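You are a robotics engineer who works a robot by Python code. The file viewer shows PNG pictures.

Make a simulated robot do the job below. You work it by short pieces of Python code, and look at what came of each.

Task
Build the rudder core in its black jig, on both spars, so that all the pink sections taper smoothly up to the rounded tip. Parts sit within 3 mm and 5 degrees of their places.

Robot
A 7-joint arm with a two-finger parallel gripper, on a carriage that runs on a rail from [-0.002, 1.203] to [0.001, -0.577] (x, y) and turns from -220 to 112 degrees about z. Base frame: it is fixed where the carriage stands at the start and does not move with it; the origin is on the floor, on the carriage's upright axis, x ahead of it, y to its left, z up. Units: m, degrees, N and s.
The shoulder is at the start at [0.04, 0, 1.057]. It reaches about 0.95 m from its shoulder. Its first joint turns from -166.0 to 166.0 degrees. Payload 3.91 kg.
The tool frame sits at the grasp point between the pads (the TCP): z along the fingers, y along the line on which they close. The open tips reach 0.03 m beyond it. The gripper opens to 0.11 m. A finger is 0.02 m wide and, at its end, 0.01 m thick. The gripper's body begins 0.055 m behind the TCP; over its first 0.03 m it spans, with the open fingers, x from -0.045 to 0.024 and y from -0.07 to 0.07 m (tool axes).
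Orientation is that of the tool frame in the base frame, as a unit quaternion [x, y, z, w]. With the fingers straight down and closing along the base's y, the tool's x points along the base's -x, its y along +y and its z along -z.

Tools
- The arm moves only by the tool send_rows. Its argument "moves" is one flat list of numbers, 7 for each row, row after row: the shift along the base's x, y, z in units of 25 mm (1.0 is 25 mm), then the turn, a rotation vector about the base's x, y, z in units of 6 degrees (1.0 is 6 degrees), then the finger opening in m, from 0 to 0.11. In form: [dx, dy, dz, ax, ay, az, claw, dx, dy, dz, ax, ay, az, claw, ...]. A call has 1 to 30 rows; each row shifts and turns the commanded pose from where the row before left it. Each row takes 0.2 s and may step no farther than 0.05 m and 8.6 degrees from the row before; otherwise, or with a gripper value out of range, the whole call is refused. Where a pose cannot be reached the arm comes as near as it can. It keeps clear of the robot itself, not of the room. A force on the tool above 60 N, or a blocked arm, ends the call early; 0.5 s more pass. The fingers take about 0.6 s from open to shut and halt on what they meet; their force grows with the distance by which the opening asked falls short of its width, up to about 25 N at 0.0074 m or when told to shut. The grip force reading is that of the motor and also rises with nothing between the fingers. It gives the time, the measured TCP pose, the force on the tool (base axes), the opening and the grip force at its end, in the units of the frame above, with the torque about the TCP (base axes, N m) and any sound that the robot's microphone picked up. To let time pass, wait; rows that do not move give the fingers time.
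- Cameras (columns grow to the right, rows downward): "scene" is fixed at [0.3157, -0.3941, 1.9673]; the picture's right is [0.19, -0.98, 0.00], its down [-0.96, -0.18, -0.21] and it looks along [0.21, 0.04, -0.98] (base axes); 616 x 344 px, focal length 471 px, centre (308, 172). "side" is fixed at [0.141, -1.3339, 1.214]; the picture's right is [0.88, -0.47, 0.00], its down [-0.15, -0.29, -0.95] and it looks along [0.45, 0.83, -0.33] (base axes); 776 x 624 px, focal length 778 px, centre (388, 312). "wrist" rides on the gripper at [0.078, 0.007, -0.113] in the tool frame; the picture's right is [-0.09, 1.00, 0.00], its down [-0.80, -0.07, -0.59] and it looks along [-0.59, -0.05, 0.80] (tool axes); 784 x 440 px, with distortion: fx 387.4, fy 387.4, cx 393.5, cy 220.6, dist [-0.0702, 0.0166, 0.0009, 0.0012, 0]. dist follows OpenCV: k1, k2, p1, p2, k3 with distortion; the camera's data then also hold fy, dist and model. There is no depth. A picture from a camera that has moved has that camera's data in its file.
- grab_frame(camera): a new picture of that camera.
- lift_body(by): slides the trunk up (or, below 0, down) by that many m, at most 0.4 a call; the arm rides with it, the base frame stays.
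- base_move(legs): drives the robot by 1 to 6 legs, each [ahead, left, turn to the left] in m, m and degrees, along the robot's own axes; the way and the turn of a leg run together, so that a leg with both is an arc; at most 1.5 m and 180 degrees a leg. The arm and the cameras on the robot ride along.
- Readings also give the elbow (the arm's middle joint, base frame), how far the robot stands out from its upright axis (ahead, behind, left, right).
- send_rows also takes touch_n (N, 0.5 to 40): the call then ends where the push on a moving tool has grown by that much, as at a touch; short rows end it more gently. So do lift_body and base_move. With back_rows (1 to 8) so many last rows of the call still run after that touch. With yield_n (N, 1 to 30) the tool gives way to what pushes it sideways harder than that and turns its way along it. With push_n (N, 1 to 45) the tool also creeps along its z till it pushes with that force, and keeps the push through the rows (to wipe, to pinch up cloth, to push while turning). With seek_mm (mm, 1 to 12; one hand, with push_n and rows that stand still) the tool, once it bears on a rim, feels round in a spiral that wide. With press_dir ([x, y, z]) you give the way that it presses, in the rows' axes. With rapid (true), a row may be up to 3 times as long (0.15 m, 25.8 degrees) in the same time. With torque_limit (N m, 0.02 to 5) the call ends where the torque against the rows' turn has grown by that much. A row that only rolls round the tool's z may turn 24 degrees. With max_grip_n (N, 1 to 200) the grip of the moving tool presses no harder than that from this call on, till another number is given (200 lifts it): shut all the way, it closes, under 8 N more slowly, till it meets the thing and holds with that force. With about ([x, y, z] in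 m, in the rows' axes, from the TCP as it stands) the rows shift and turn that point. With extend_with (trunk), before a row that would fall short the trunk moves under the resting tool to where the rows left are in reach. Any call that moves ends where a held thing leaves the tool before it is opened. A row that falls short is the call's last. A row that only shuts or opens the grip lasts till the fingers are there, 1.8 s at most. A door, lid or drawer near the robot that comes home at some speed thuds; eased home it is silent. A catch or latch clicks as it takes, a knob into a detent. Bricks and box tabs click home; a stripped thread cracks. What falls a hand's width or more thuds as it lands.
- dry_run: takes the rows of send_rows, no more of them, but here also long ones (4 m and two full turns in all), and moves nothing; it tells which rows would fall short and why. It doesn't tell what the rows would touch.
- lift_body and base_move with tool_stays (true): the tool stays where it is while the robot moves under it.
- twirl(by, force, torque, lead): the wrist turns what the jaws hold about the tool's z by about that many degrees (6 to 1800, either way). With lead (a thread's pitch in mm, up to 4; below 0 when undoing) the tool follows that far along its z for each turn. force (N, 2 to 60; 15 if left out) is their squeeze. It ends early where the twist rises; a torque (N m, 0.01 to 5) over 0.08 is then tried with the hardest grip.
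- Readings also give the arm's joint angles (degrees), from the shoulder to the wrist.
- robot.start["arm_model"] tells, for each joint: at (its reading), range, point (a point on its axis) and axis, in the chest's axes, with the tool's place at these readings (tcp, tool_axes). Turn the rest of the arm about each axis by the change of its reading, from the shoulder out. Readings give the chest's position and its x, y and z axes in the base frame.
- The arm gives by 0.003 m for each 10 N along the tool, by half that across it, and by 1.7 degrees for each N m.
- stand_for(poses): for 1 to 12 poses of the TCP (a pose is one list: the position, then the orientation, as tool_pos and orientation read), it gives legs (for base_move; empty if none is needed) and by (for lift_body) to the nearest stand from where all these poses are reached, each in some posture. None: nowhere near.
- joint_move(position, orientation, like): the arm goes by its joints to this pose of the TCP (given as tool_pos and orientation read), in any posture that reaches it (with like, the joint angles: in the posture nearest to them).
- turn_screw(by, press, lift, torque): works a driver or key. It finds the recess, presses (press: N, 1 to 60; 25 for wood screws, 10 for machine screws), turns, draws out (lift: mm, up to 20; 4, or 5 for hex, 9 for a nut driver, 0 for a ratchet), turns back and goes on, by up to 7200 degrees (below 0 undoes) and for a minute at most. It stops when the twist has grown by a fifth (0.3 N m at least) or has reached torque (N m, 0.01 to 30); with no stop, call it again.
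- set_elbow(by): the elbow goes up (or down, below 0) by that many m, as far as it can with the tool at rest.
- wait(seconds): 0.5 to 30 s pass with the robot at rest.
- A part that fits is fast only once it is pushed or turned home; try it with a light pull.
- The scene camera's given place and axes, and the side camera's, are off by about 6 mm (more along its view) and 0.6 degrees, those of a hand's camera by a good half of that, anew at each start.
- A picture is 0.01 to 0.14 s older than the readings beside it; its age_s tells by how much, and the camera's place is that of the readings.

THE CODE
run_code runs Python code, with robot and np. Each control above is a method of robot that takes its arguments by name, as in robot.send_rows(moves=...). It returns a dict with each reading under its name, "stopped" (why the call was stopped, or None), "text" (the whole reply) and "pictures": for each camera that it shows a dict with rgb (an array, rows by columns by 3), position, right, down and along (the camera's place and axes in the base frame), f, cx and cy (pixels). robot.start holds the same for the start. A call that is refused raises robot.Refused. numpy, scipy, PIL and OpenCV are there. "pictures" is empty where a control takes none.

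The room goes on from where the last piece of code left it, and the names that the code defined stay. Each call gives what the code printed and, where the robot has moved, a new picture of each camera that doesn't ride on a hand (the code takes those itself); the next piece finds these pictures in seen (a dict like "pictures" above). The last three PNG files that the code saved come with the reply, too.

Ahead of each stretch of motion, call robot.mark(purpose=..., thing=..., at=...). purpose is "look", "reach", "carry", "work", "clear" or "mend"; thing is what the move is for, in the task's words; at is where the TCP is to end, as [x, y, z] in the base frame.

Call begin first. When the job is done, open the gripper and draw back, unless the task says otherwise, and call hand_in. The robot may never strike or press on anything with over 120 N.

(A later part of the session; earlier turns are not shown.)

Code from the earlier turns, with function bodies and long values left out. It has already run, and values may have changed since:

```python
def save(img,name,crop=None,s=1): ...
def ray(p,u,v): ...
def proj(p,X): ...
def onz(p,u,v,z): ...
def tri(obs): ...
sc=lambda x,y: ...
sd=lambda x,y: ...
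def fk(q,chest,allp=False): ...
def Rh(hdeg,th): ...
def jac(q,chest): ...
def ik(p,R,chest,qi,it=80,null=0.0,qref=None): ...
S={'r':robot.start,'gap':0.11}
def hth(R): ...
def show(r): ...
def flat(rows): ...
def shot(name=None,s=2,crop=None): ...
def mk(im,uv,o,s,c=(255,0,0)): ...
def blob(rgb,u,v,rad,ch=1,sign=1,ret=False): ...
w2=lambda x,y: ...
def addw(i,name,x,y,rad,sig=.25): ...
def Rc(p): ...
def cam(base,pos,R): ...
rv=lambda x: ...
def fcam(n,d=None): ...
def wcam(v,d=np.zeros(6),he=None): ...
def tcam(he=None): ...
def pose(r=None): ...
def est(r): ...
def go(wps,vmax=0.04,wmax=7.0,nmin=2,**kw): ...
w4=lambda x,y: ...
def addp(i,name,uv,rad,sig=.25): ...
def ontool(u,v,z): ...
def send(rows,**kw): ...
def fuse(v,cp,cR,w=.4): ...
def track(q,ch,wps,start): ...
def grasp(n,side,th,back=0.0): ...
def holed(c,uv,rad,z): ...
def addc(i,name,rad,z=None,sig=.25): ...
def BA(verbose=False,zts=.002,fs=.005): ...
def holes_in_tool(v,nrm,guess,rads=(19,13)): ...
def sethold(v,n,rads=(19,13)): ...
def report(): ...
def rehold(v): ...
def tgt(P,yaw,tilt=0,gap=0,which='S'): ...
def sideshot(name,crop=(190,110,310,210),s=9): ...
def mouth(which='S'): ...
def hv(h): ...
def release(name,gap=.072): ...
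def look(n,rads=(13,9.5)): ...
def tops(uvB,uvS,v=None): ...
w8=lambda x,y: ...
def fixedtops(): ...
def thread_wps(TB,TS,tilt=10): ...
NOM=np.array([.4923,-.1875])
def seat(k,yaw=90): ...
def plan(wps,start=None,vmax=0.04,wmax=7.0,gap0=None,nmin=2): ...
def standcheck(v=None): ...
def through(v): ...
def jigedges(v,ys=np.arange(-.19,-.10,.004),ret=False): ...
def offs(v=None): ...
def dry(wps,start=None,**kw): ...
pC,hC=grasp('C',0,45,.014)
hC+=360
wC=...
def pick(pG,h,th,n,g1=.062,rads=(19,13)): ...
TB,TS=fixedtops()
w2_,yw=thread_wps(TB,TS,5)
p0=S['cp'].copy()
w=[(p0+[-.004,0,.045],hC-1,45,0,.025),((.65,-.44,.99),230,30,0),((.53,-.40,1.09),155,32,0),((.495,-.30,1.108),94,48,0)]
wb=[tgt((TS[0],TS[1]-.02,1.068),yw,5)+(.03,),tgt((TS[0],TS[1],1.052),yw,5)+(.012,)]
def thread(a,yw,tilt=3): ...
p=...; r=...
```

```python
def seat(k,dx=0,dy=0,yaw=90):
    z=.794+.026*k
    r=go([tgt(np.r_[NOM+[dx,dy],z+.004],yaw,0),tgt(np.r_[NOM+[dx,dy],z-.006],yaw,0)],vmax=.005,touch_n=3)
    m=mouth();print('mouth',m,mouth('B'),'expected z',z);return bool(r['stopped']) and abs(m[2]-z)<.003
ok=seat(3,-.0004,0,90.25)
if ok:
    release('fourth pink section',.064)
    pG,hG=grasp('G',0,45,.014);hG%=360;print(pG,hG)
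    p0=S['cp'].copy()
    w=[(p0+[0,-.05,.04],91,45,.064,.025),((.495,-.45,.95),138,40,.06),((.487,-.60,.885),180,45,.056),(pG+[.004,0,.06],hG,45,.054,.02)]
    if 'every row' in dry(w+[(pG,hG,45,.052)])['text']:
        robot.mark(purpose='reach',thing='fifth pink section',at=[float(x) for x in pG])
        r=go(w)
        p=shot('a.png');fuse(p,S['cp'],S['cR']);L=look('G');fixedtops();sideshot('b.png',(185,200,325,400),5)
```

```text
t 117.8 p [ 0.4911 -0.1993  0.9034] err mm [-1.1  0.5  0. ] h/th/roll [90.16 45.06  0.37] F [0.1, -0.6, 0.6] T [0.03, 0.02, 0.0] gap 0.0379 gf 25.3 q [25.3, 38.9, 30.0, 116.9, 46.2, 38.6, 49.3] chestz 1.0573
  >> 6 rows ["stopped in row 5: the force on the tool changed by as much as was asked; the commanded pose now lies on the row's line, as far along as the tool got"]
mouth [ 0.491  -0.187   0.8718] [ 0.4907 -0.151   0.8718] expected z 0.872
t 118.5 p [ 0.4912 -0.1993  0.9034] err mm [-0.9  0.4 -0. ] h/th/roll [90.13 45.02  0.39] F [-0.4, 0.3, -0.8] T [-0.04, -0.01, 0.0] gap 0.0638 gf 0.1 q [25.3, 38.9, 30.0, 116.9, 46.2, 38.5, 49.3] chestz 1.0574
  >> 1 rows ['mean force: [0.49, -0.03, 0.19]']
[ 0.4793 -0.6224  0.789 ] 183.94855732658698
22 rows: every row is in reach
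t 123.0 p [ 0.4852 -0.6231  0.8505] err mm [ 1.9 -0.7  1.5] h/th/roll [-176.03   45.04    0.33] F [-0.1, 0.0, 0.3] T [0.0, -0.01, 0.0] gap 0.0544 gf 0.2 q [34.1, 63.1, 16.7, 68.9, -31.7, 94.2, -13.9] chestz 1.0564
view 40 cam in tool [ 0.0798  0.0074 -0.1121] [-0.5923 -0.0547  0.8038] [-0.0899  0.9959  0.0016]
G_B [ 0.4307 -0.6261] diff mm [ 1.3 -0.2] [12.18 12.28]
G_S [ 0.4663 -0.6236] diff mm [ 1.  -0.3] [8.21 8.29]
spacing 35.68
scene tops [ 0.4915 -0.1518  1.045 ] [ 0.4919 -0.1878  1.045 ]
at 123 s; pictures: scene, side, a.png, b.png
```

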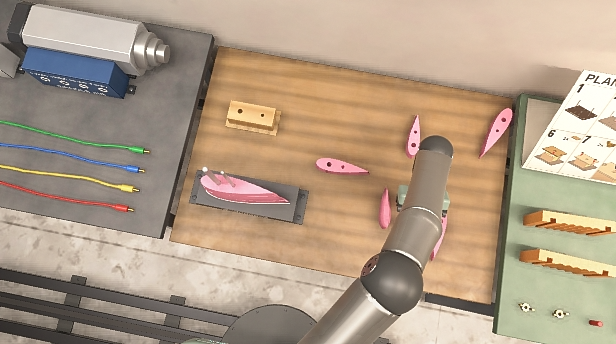

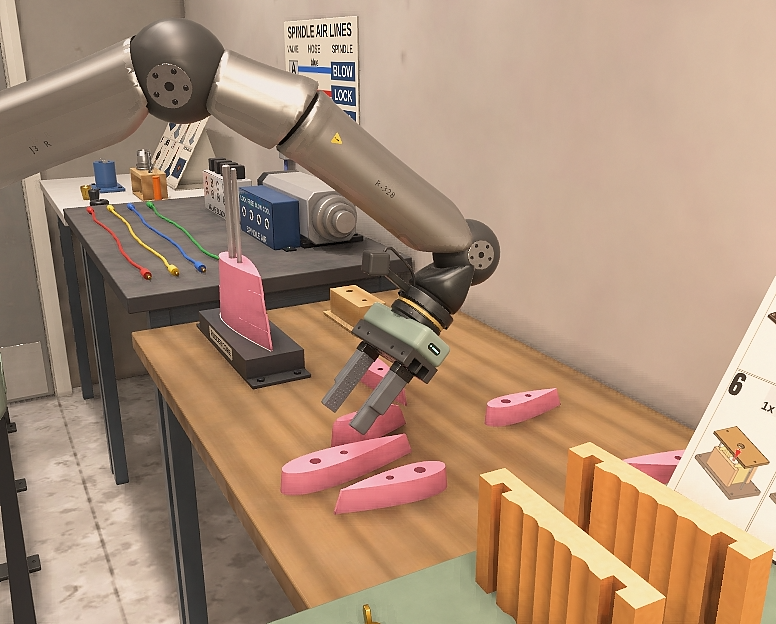

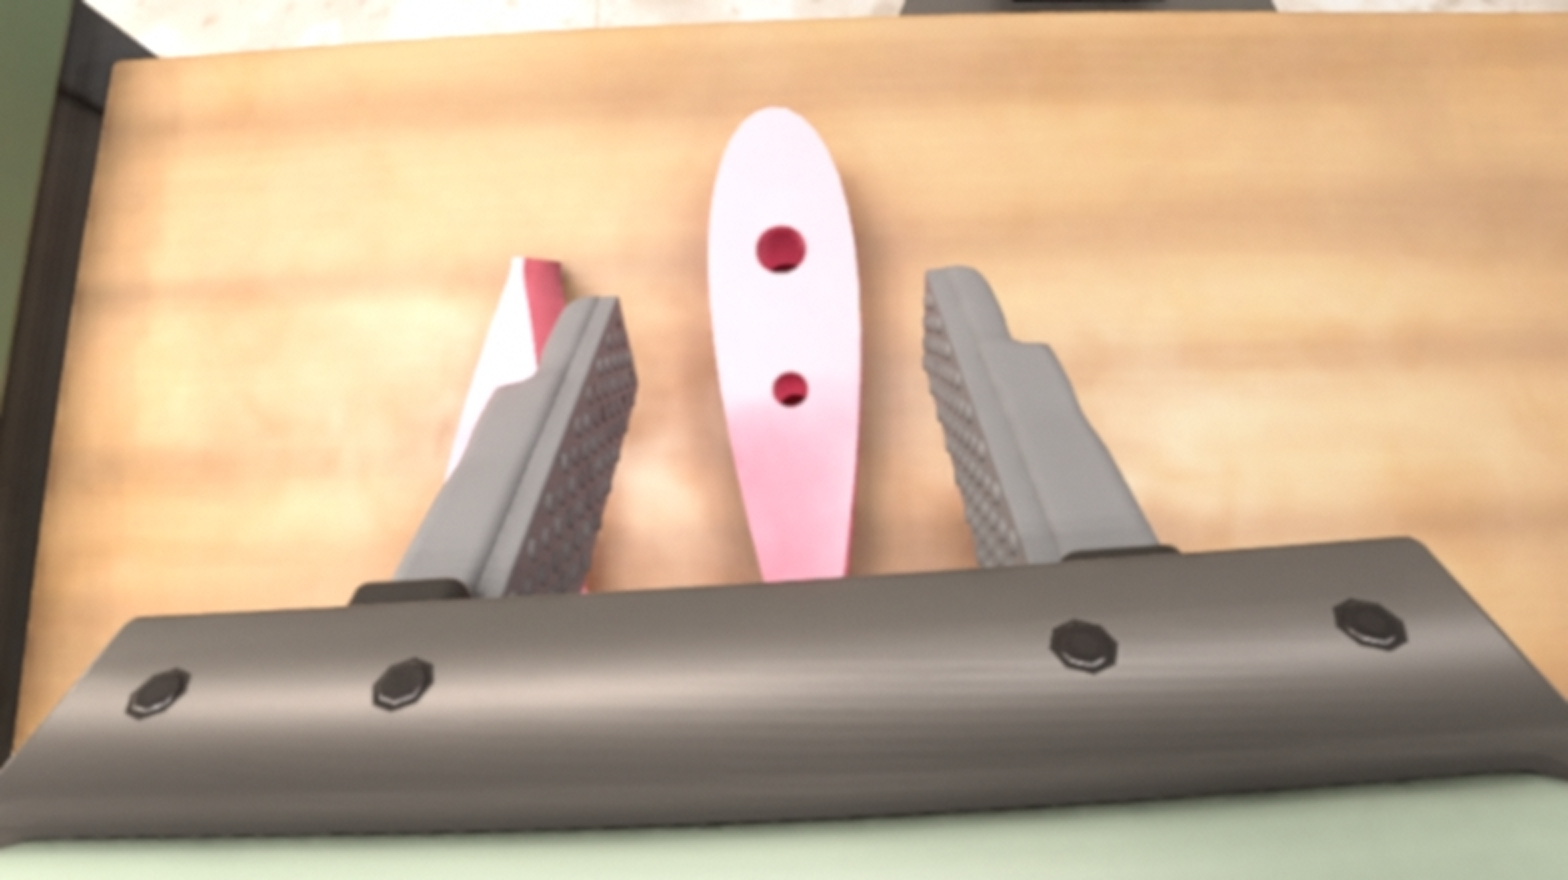

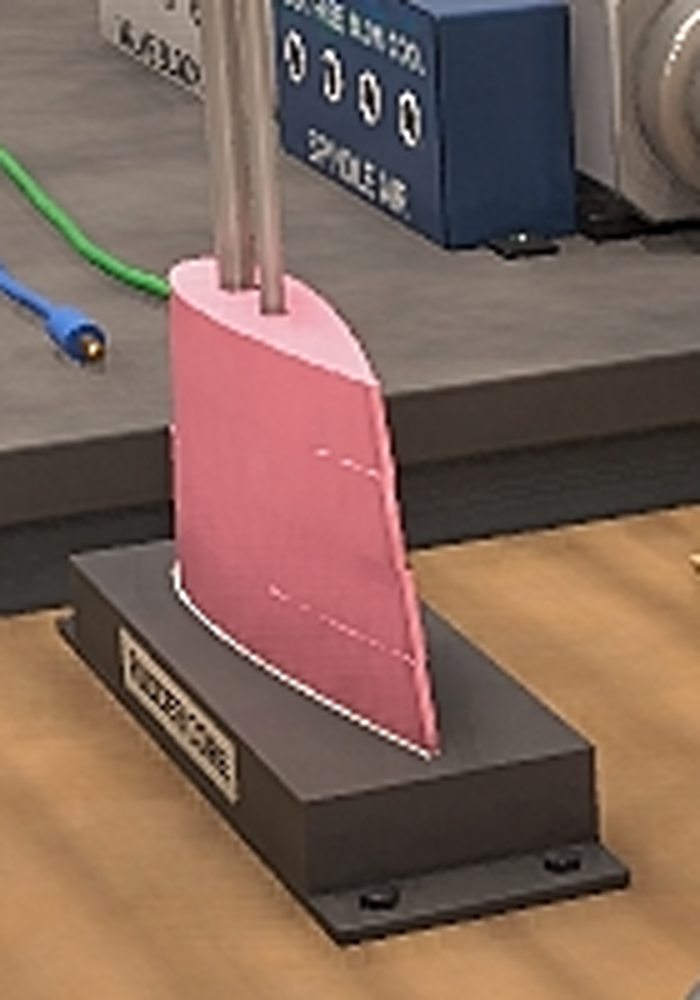

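```python
S['gap']=.052
r=pick(pG+[.0003,0,0],hG,45,'G',.05)
TB,TS=fixedtops();w2_,yw=thread_wps(TB,TS,3)
p0=S['cp'].copy()
w=[(p0+[0,0,.05],hG,45,0,.022),((.485,-.54,.98),155,42,0),((.492,-.39,1.095),105,45,0),tgt((TS[0],TS[1]-.03,1.072),yw,3)+(.03,),tgt((TS[0],TS[1],1.052),yw,3)+(.012,)]
robot.mark(purpose='carry',thing='fifth pink section',at=[.492,-.201,.931])
if .028<r['finger_gap']<.04 and 'every row' in dry(w)['text']:
    r=go(w);print('mouth',mouth(),mouth('B'))
    p=shot('a.png',2);fuse(p,S['cp'],S['cR']);standcheck()
```

```text
t 124.8 p [ 0.4801 -0.6226  0.7899] err mm [ 0.5 -0.2  0.9] h/th/roll [-176.01   45.13    0.24] F [0.7, 0.7, -0.2] T [0.0, -0.04, -0.04] gap 0.0505 gf 0.0 q [33.5, 68.9, 15.3, 67.5, -32.3, 89.8, -12.8] chestz 1.0564
t 125.7 p [ 0.4793 -0.622   0.7892] err mm [-0.3  0.4  0.2] h/th/roll [-175.98   45.2     0.23] F [-1.0, 0.0, 0.0] T [-0.01, 0.03, -0.01] gap 0.0357 gf 24.7 q [33.4, 68.9, 15.3, 67.7, -32.2, 89.8, -12.7] chestz 1.0564
  >> 1 rows ['mean force: [0.26, 0.09, 0.25]']
view 41 cam in tool [ 0.0799  0.0073 -0.1135] [-0.592  -0.0516  0.8043] [-0.0874  0.9962 -0.0004]
scale 1.0183 diam [12.52 12.59  8.58  8.62]
in hand (h,left,up) mm: thick [49.44  0.19 -5.84] thin [13.44  0.16 -5.84] yaw 0.04 th 45.12
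scene tops [ 0.4915 -0.1518  1.045 ] [ 0.4918 -0.188   1.045 ]
24 rows: every row is in reach
t 130.9 p [ 0.4917 -0.2037  1.0819] err mm [-0.4 -0.6 -1.2] h/th/roll [90.15 47.98  0.19] F [0.2, 0.2, 0.0] T [0.0, -0.03, 0.0] gap 0.0357 gf 24.7 q [22.8, 18.0, 24.4, 111.1, 47.5, 62.0, 63.4] chestz 1.0561
mouth [ 0.4916 -0.1887  1.0507] [ 0.4914 -0.1528  1.0525]
view 42 cam in tool [ 0.0801  0.0073 -0.1141] [-0.5912 -0.0503  0.805 ] [-0.086   0.9962 -0.0009]
stand hole check mm [-1.6 -0.2  0. ]
at 131 s; pictures: scene, side, g.png, a.png
```

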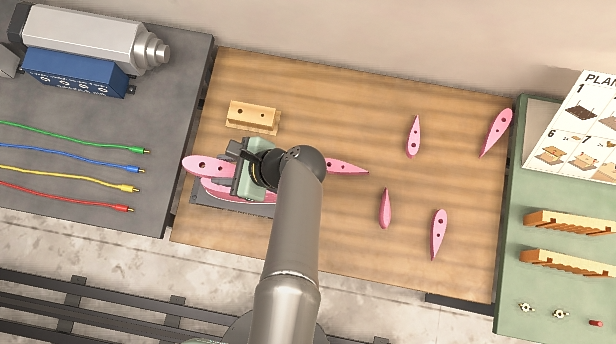

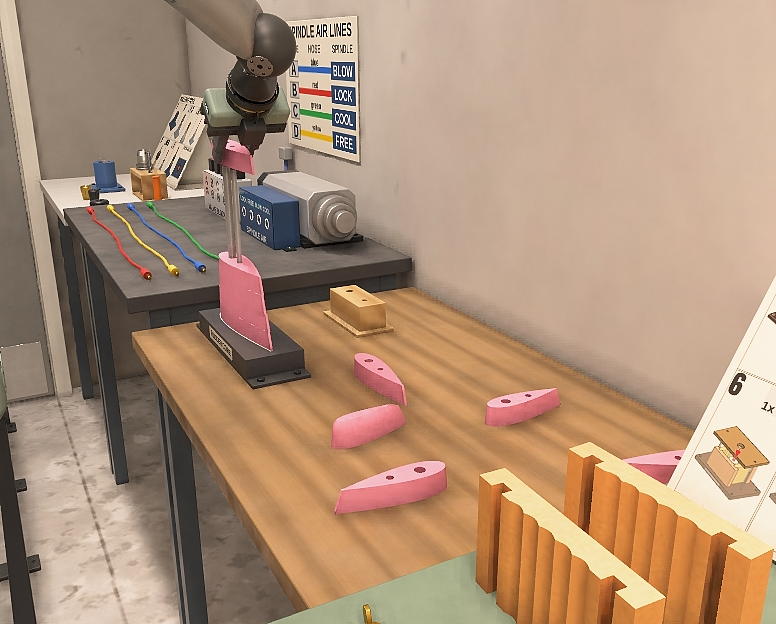

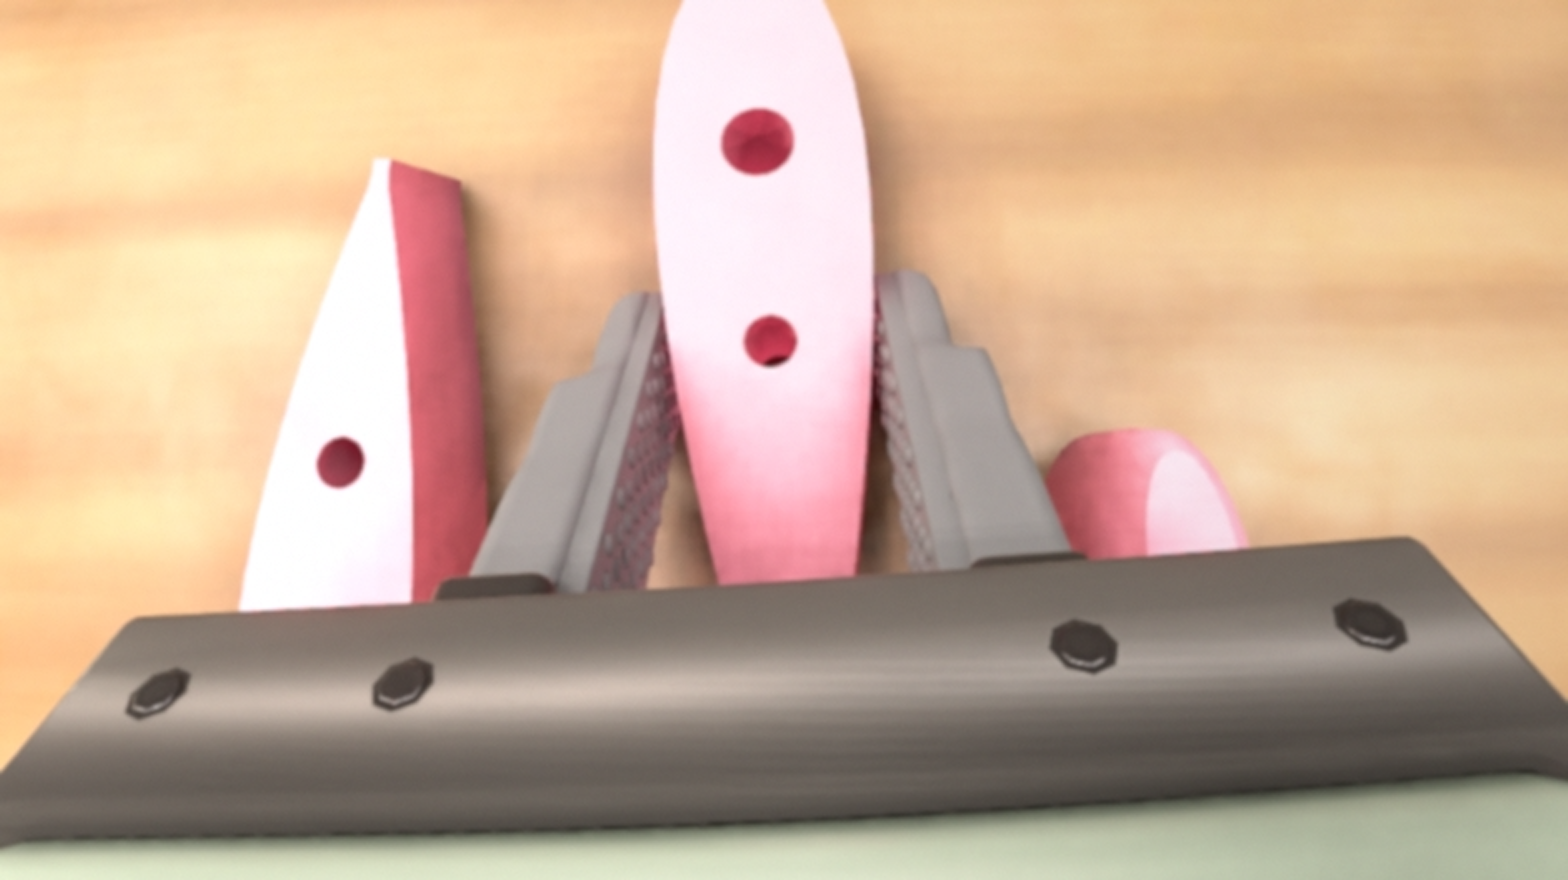

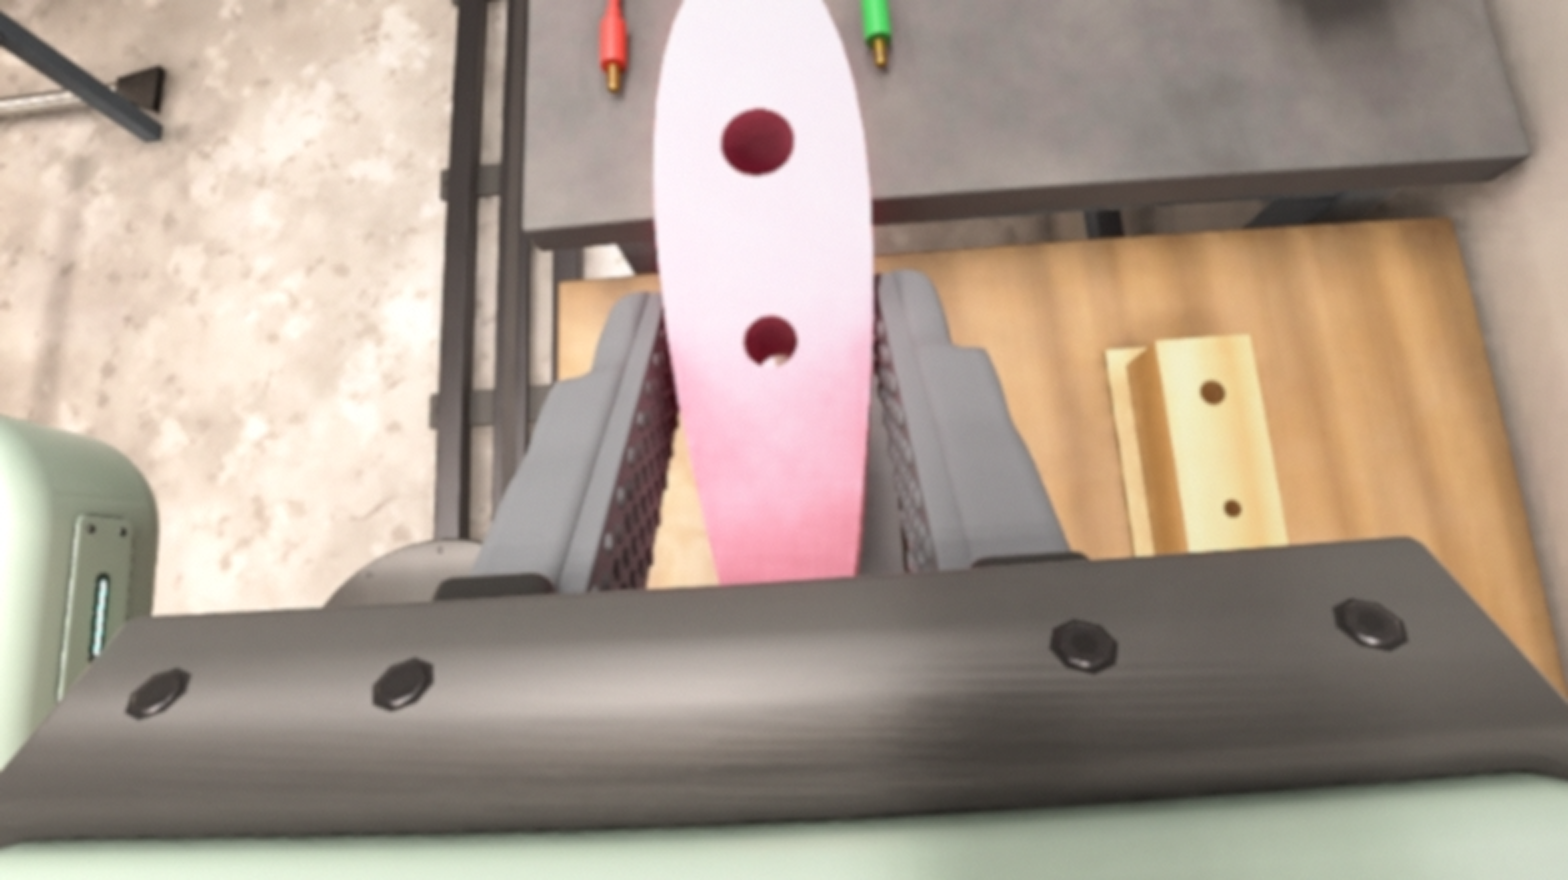

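```python
NOM=np.array([.4921,-.1875])
if thread(TS[:2]+[-.0002,.0003],yw,2):
    r=go([tgt(np.r_[NOM,.794+.026*4+.011],90,0)],vmax=.025)
    p=shot('a.png',2);fuse(p,S['cp'],S['cR'],0);T=fixedtops();sideshot('b.png',(185,180,325,400),4.5)
```

```text
t 133.1 p [ 0.4911 -0.2005  1.0502] err mm [-1.3  0.5  0.4] h/th/roll [90.22 45.21  0.32] F [0.2, 0.5, -0.3] T [-0.01, 0.0, -0.01] gap 0.0357 gf 24.7 q [22.7, 20.3, 25.8, 113.0, 45.4, 56.8, 62.7] chestz 1.0572
mouth [ 0.491  -0.187   1.0184] [ 0.4908 -0.151   1.0185]
view 43 cam in tool [ 0.0782  0.0071 -0.1145] [-0.5932 -0.0517  0.8034] [-0.087   0.9962 -0.0002]
hole centres green [247.3673469387755, 248.73469387755102]
t 135.0 p [ 0.4925 -0.2007  0.9417] err mm [0.2 0.2 0.9] h/th/roll [90.25 45.2   0.23] F [0.3, -0.6, 1.2] T [-0.02, -0.02, 0.04] gap 0.0357 gf 25.0 q [21.9, 32.7, 25.4, 116.6, 48.5, 44.8, 50.8] chestz 1.0572
view 44 cam in tool [ 0.0791  0.0068 -0.1152] [-0.5911 -0.0513  0.805 ] [-0.0889  0.9961 -0.0018]
scene tops [ 0.4926 -0.1518  1.045 ] [ 0.4929 -0.1877  1.045 ]
at 135 s; pictures: scene, side, t.png, a.png, b.png
```

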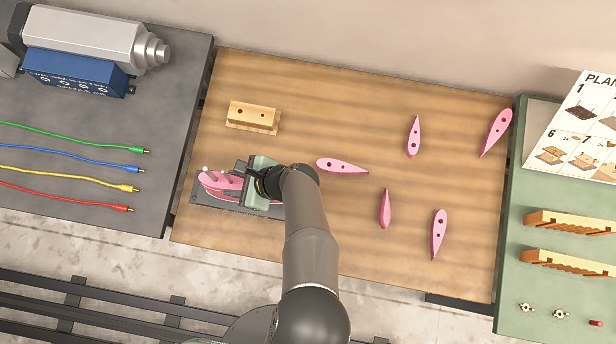

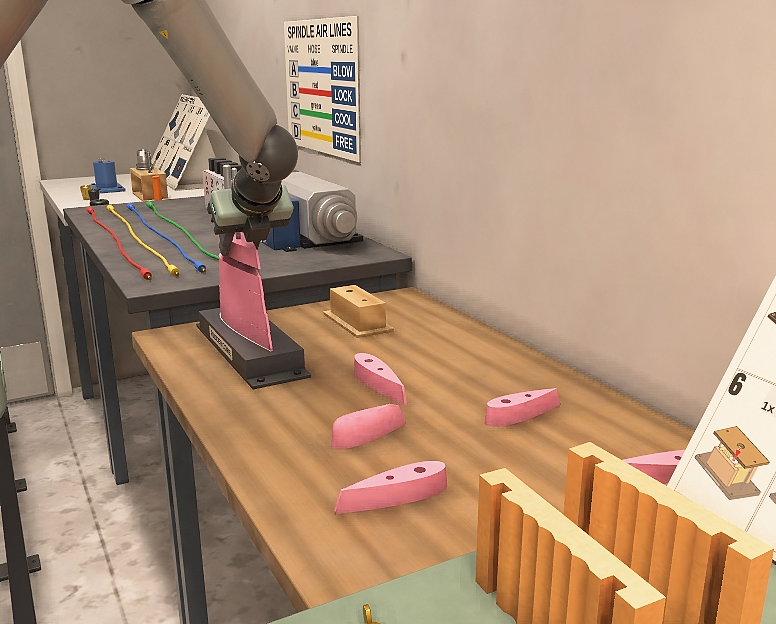

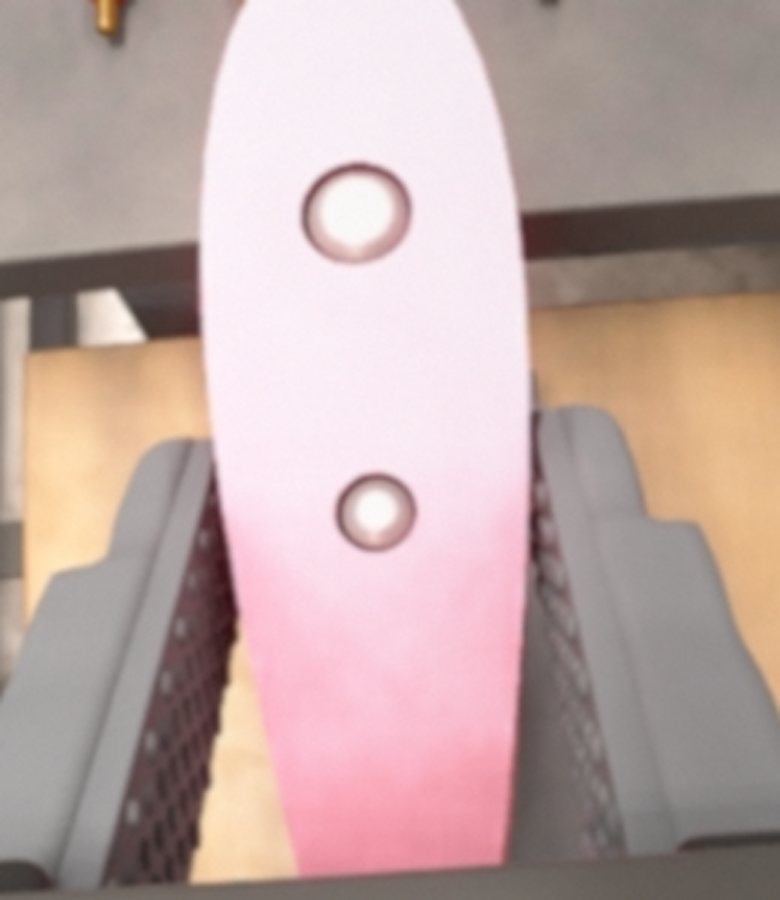

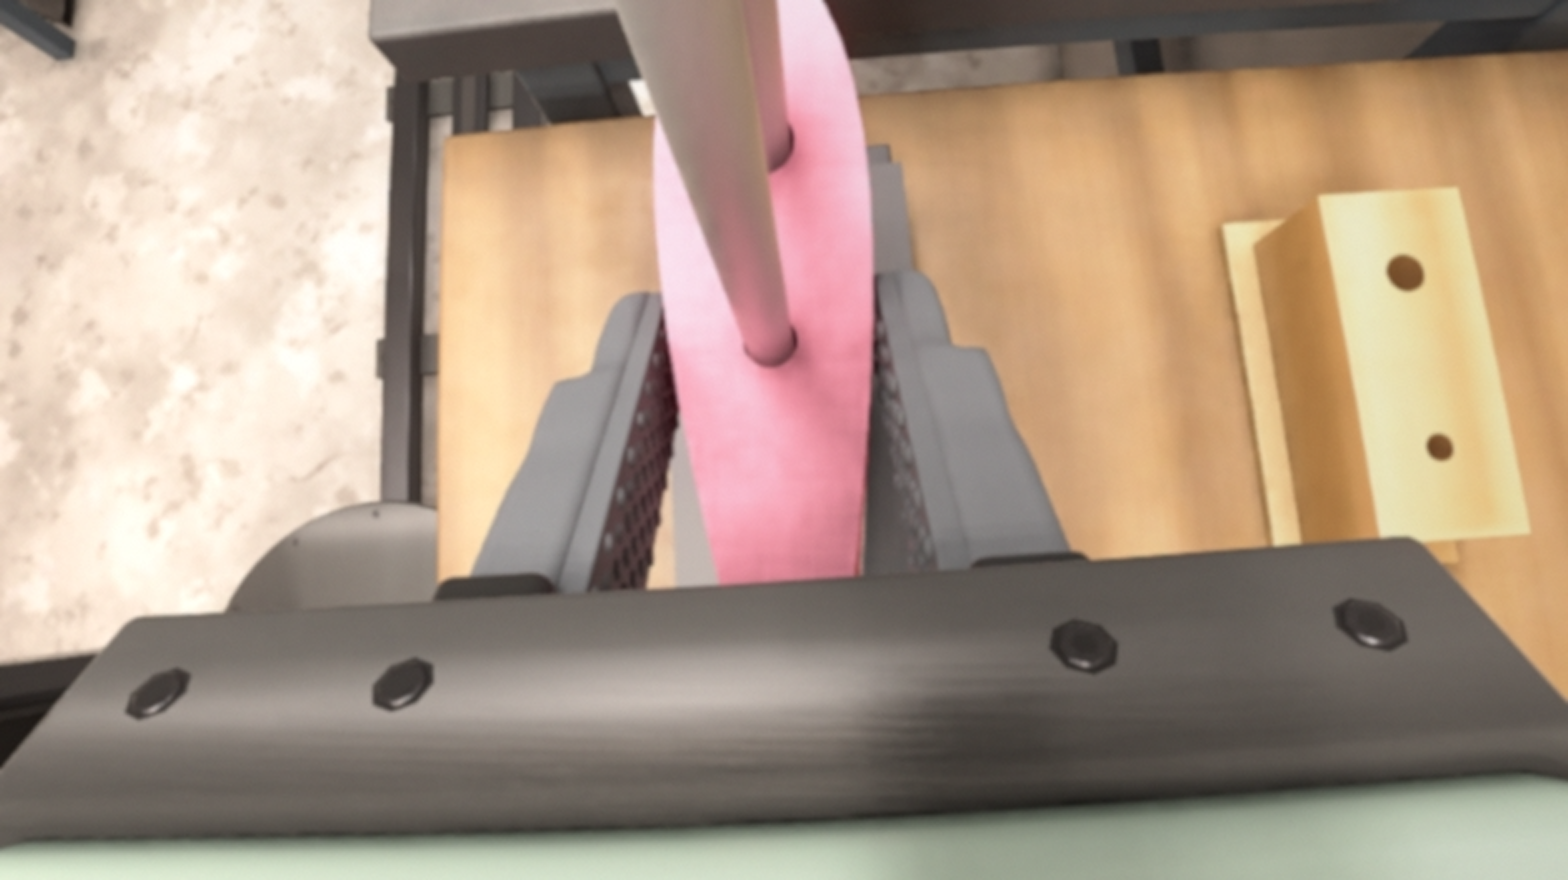

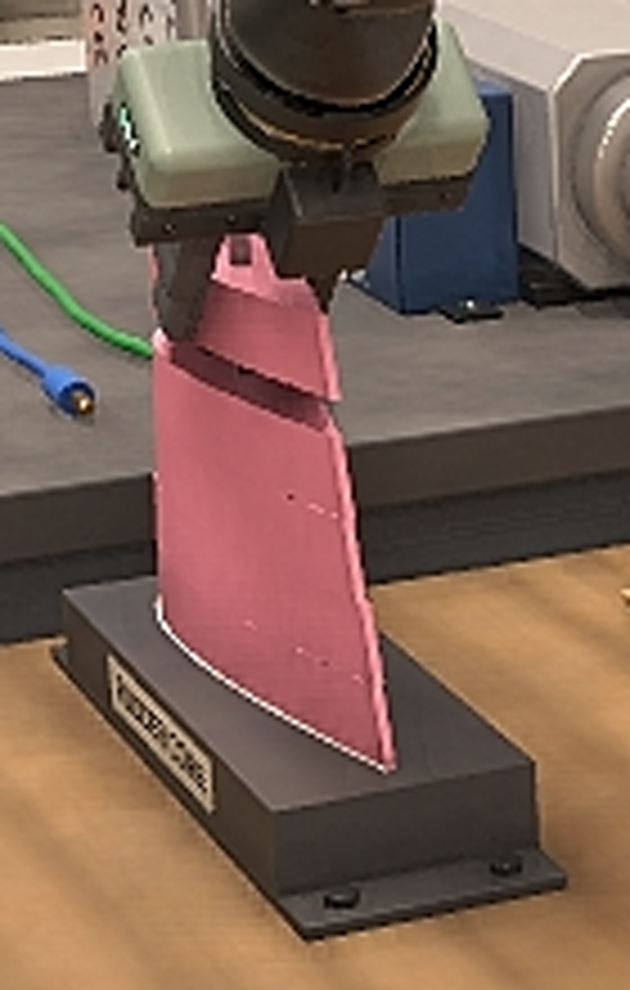

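```python
ok=seat(4,0,0,89.8)
if ok:
    release('fifth pink section',.06)
    pF,hF=grasp('F',0,45,.0135);print(pF,hF)
    p0=S['cp'].copy()
    w=[(p0+[0,-.05,.035],89,45,.06,.025),((.58,-.50,.97),35,45,.056),((.73,-.75,.895),-18,45,.052),(pF+[-.006,.004,.06],hF,45,.05,.02)]
    if 'every row' in dry(w+[(pF,hF,45,.048)])['text']:
        robot.mark(purpose='reach',thing='sixth pink section',at=[float(x) for x in pF])
        r=go(w)
        p=shot('a.png');fuse(p,S['cp'],S['cR']);L=look('F');fixedtops()
```

```text
t 136.6 p [ 0.4926 -0.2022  0.9291] err mm [ 0.4 -1.3  0. ] h/th/roll [89.73 45.27  0.29] F [0.8, -0.1, 0.2] T [0.02, 0.03, -0.02] gap 0.0357 gf 24.8 q [22.0, 34.3, 25.5, 116.9, 49.4, 43.1, 49.3] chestz 1.0571
  >> 6 rows ["stopped in row 5: the force on the tool changed by as much as was asked; the commanded pose now lies on the row's line, as far along as the tool got"]
mouth [ 0.4926 -0.1887  0.8973] [ 0.4928 -0.1527  0.8974] expected z 0.898
t 137.2 p [ 0.4926 -0.2021  0.9291] err mm [ 0.4 -1.2  0. ] h/th/roll [89.73 45.27  0.29] F [-0.2, 0.1, 0.6] T [0.01, -0.02, 0.0] gap 0.0597 gf 0.1 q [22.0, 34.3, 25.5, 116.9, 49.4, 43.1, 49.3] chestz 1.0572
  >> 1 rows ['mean force: [0.21, -0.14, -0.08]']
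[ 0.7735 -0.8062  0.789 ] -22.202092766985306
27 rows: every row is in reach
t 142.7 p [ 0.7672 -0.8021  0.8489] err mm [-0.2  0.1 -0.1] h/th/roll [-22.07  44.78   0.43] F [-0.3, 1.0, -0.2] T [0.0, 0.01, 0.01] gap 0.0504 gf 0.1 q [26.4, 78.2, -26.0, 38.3, 59.9, 28.3, 135.1] chestz 1.0577
view 45 cam in tool [ 0.0789  0.0083 -0.1131] [-0.5914 -0.0532  0.8046] [-0.0897  0.996  -0.    ]
F_B [ 0.8185 -0.8239] diff mm [-0.7  0.9] [12.3  12.43]
F_S [ 0.7854 -0.8106] diff mm [-0.6  0.7] [8.33 8.56]
spacing 35.73
scene tops [ 0.4939 -0.1524  1.045 ] [ 0.4931 -0.1878  1.045 ]
at 143 s; pictures: scene, side, a.png
```

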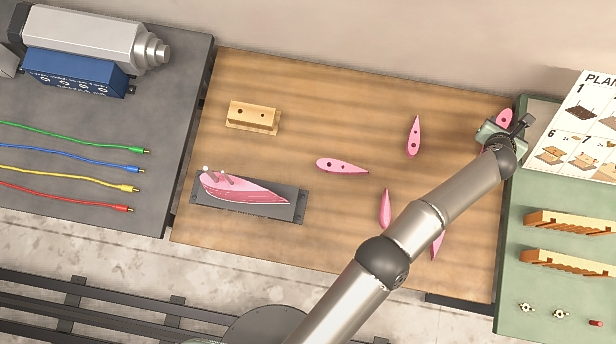

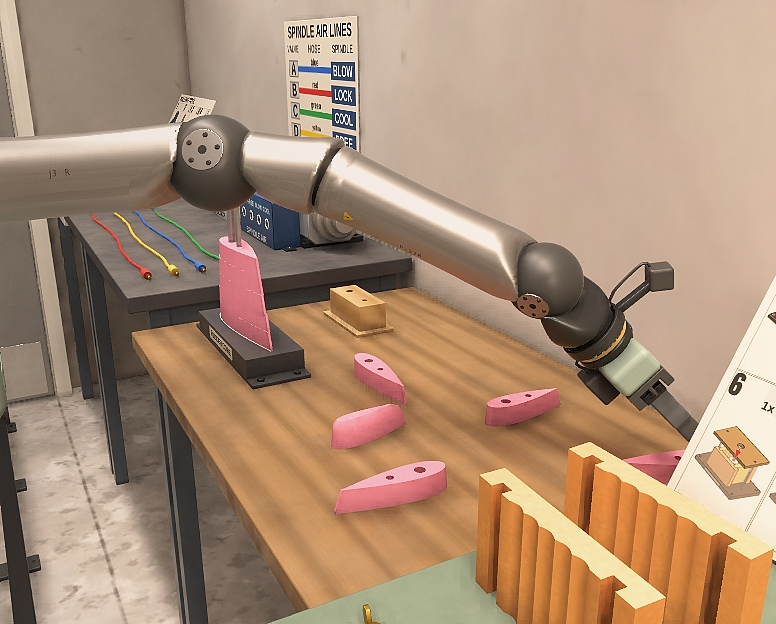

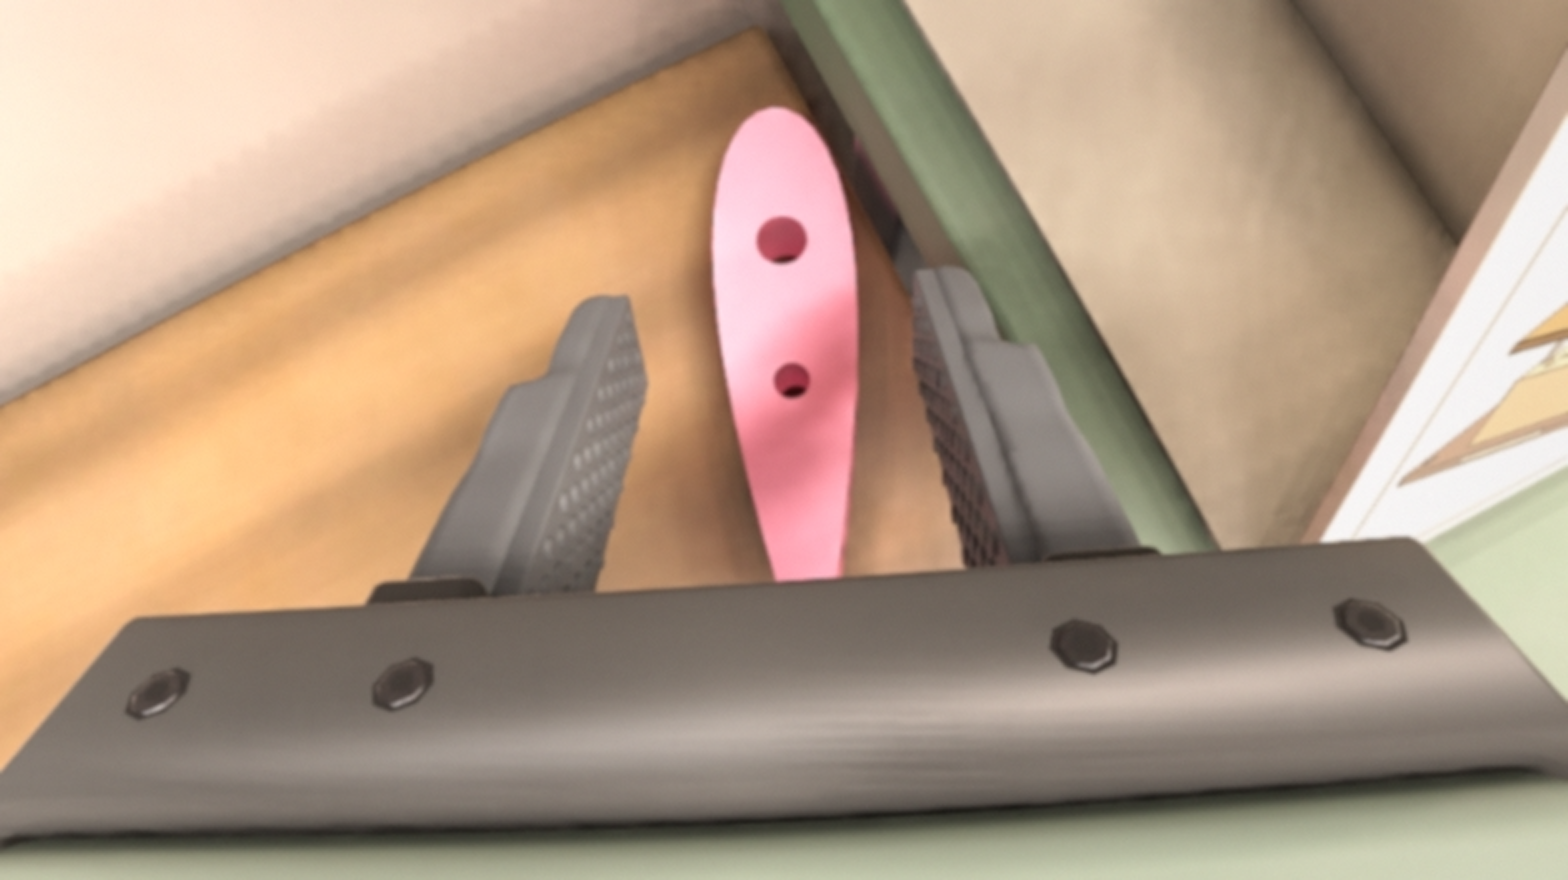

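```python
S['gap']=.047
r=pick(pF+[-.0005,.0006,0],hF,45,'F',.047)
TB,TS=fixedtops();w2_,yw=thread_wps(TB,TS,3)
p0=S['cp'].copy()
w=[(p0+[-.003,.005,.055],hF,45,0,.02),((.69,-.68,.95),-8,45,0),((.56,-.47,1.07),50,46,0),((.50,-.33,1.105),84,47,0),tgt((TS[0],TS[1]-.02,1.068),yw,3)+(.03,),tgt((TS[0],TS[1],1.052),yw,3)+(.012,)]
robot.mark(purpose='carry',thing='sixth pink section',at=[.492,-.201,.957])
if .026<r['finger_gap']<.038 and 'every row' in dry(w)['text']:
    r=go(w);print('mouth',mouth(),mouth('B'))
    p=shot('a.png',2);fuse(p,S['cp'],S['cR']);standcheck()
```

```text
t 144.3 p [ 0.7737 -0.8058  0.7897] err mm [ 0.7 -0.2  0.7] h/th/roll [-22.07  44.76   0.44] F [-0.3, -0.4, 0.5] T [-0.02, 0.01, 0.0] gap 0.0474 gf 0.1 q [28.6, 88.8, -28.2, 25.2, 58.1, 28.7, 141.2] chestz 1.0577
t 144.9 p [ 0.7737 -0.8058  0.7898] err mm [ 0.7 -0.2  0.8] h/th/roll [-22.11  44.76   0.41] F [0.1, -0.2, -0.7] T [0.01, 0.01, 0.01] gap 0.0336 gf 24.7 q [28.6, 88.8, -28.2, 25.2, 58.1, 28.7, 141.3] chestz 1.0577
  >> 1 rows ['mean force: [-0.08, -0.04, 0.15]']
view 46 cam in tool [ 0.0794  0.007  -0.1138] [-0.5918 -0.0533  0.8043] [-0.0887  0.9961  0.0006]
scale 1.0116 diam [12.62 12.66  8.61  8.7 ]
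in hand (h,left,up) mm: thick [48.6   0.2  -5.42] thin [12.6  -0.02 -5.42] yaw 0.36 th 44.86
scene tops [ 0.4939 -0.1524  1.045 ] [ 0.4931 -0.1878  1.045 ]
29 rows: every row is in reach
t 151.1 p [ 0.4934 -0.2017  1.0842] err mm [0.5 0.4 1.5] h/th/roll [88.99 47.66  0.22] F [-0.2, -0.6, -0.2] T [0.02, -0.01, -0.01] gap 0.0336 gf 25.1 q [17.6, 17.0, 18.4, 111.5, 49.6, 62.3, 62.8] chestz 1.0577
mouth [ 0.4937 -0.1876  1.0534] [ 0.4941 -0.1516  1.0552]
view 47 cam in tool [ 0.0786  0.0071 -0.1137] [-0.5906 -0.0524  0.8053] [-0.0883  0.9961  0.0001]
stand hole check mm [-1.9  0.3  0. ]
at 151 s; pictures: scene, side, g.png, a.png
```

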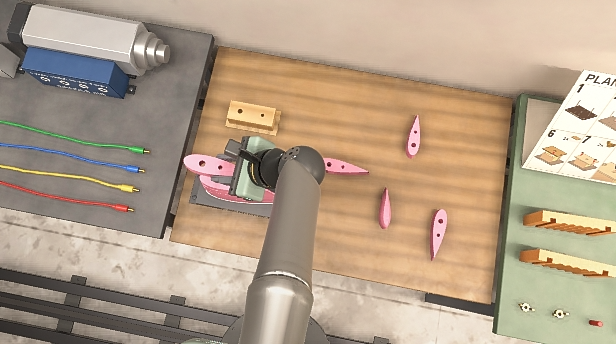

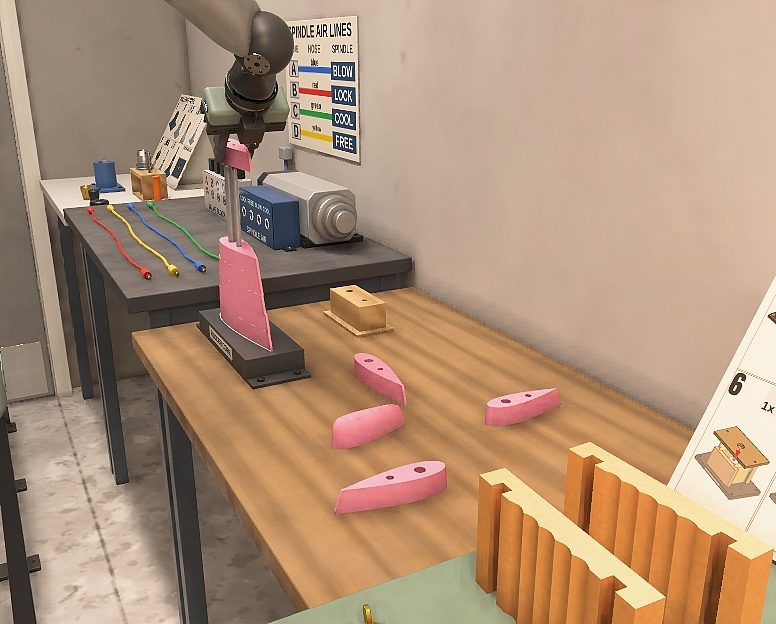

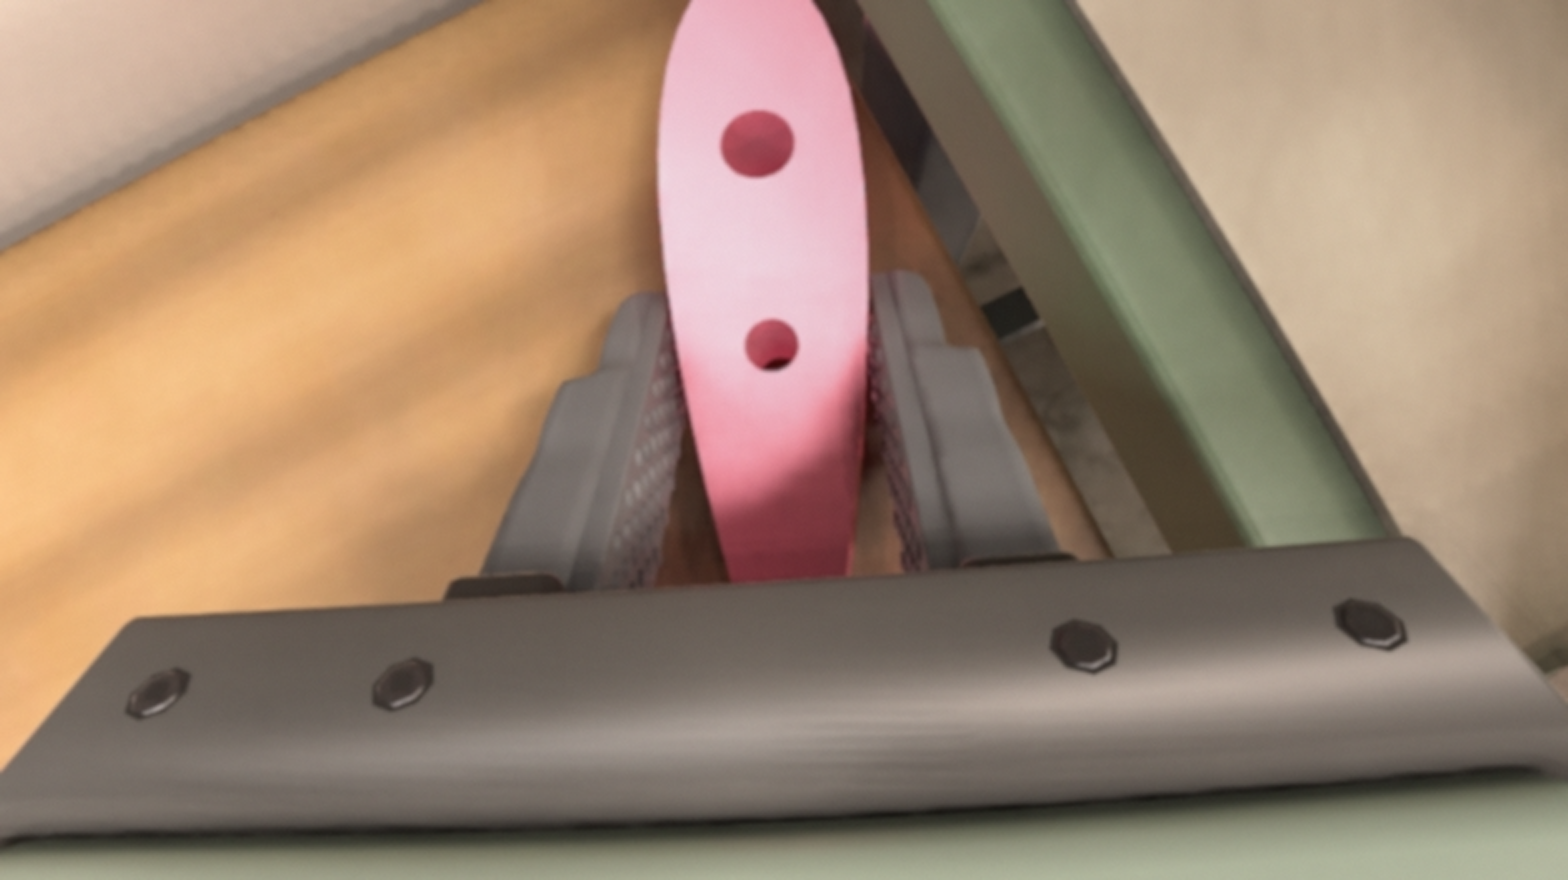

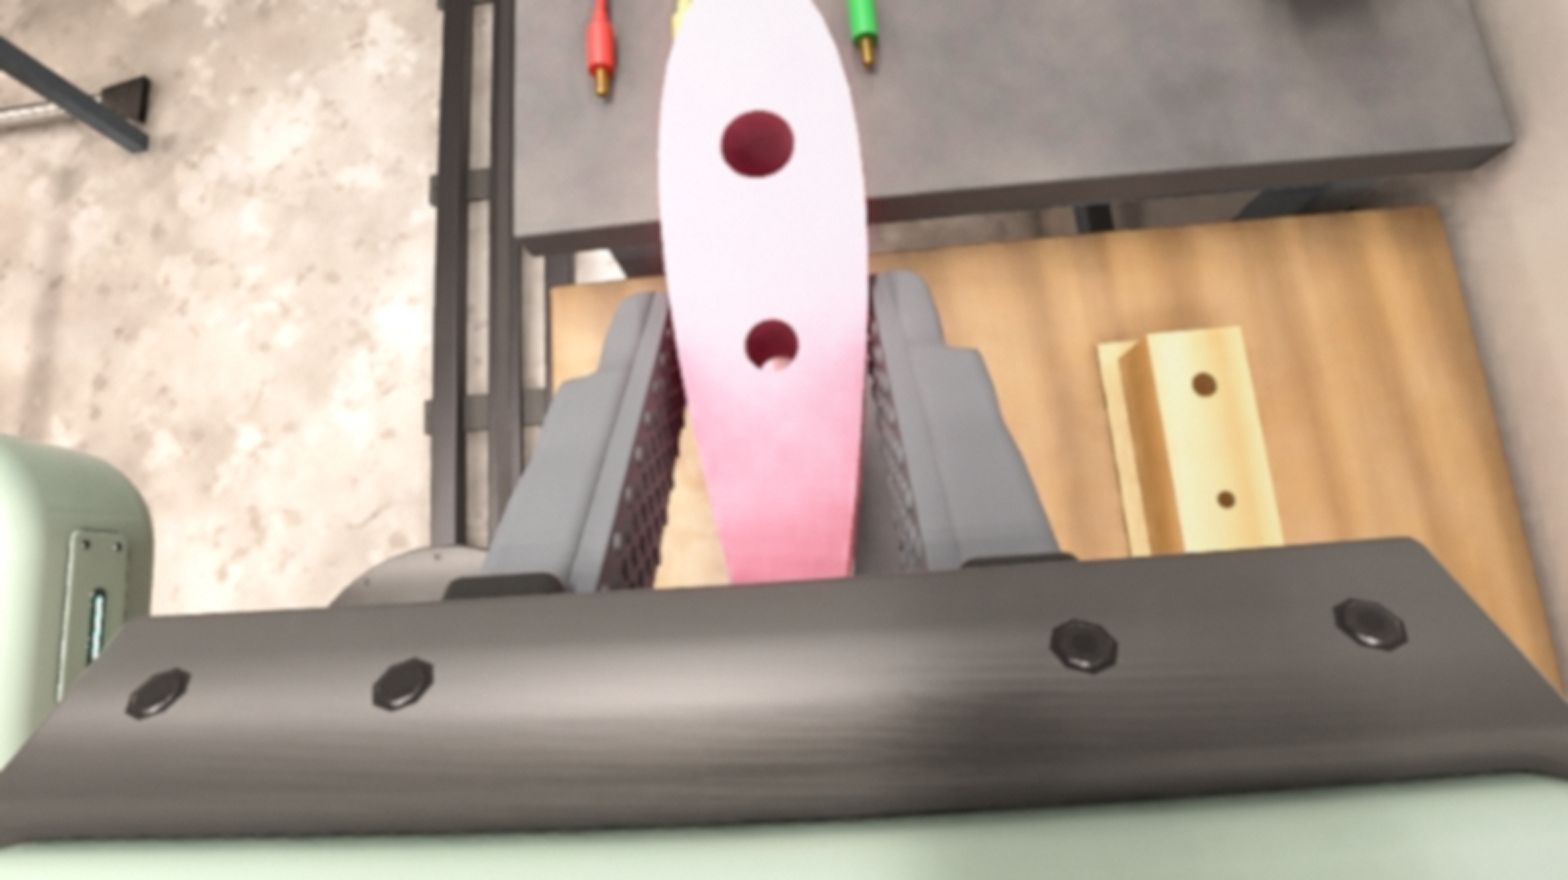

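```python
if thread(TS[:2]+[-.0006,0],yw,2):
    r=go([tgt(np.r_[NOM,.794+.026*5+.011],90,0)],vmax=.025)
    p=shot();fuse(p,S['cp'],S['cR'],0);T=fixedtops();sideshot('b.png',(185,160,325,400),4)
```

```text
t 153.2 p [ 0.4923 -0.2009  1.0497] err mm [ 0.2 -0.8  0.3] h/th/roll [89.49 45.06  0.3 ] F [0.5, -0.8, -0.1] T [0.0, 0.02, -0.01] gap 0.0336 gf 25.0 q [16.2, 19.4, 18.1, 113.1, 48.1, 57.9, 61.2] chestz 1.0577
mouth [ 0.4925 -0.1882  1.0184] [ 0.4926 -0.1522  1.0185]
view 48 cam in tool [ 0.0782  0.0083 -0.1139] [-0.5935 -0.0527  0.8031] [-0.0872  0.9962  0.0009]
hole centres green [235.73469387755102, 236.46938775510205]
t 154.8 p [ 0.4916 -0.2007  0.9648] err mm [-0.5 -0.6 -1.6] h/th/roll [89.53 45.07  0.25] F [-0.2, -0.6, -0.4] T [0.01, 0.03, 0.01] gap 0.0336 gf 25.3 q [17.8, 28.7, 20.4, 116.6, 50.8, 48.4, 51.7] chestz 1.0574
view 49 cam in tool [ 0.0785  0.0075 -0.1145] [-0.593  -0.0505  0.8036] [-0.0866  0.9963 -0.0014]
scene tops [ 0.4924 -0.1525  1.045 ] [ 0.4927 -0.1884  1.045 ]
at 155 s; pictures: scene, side, t.png, b.png
```

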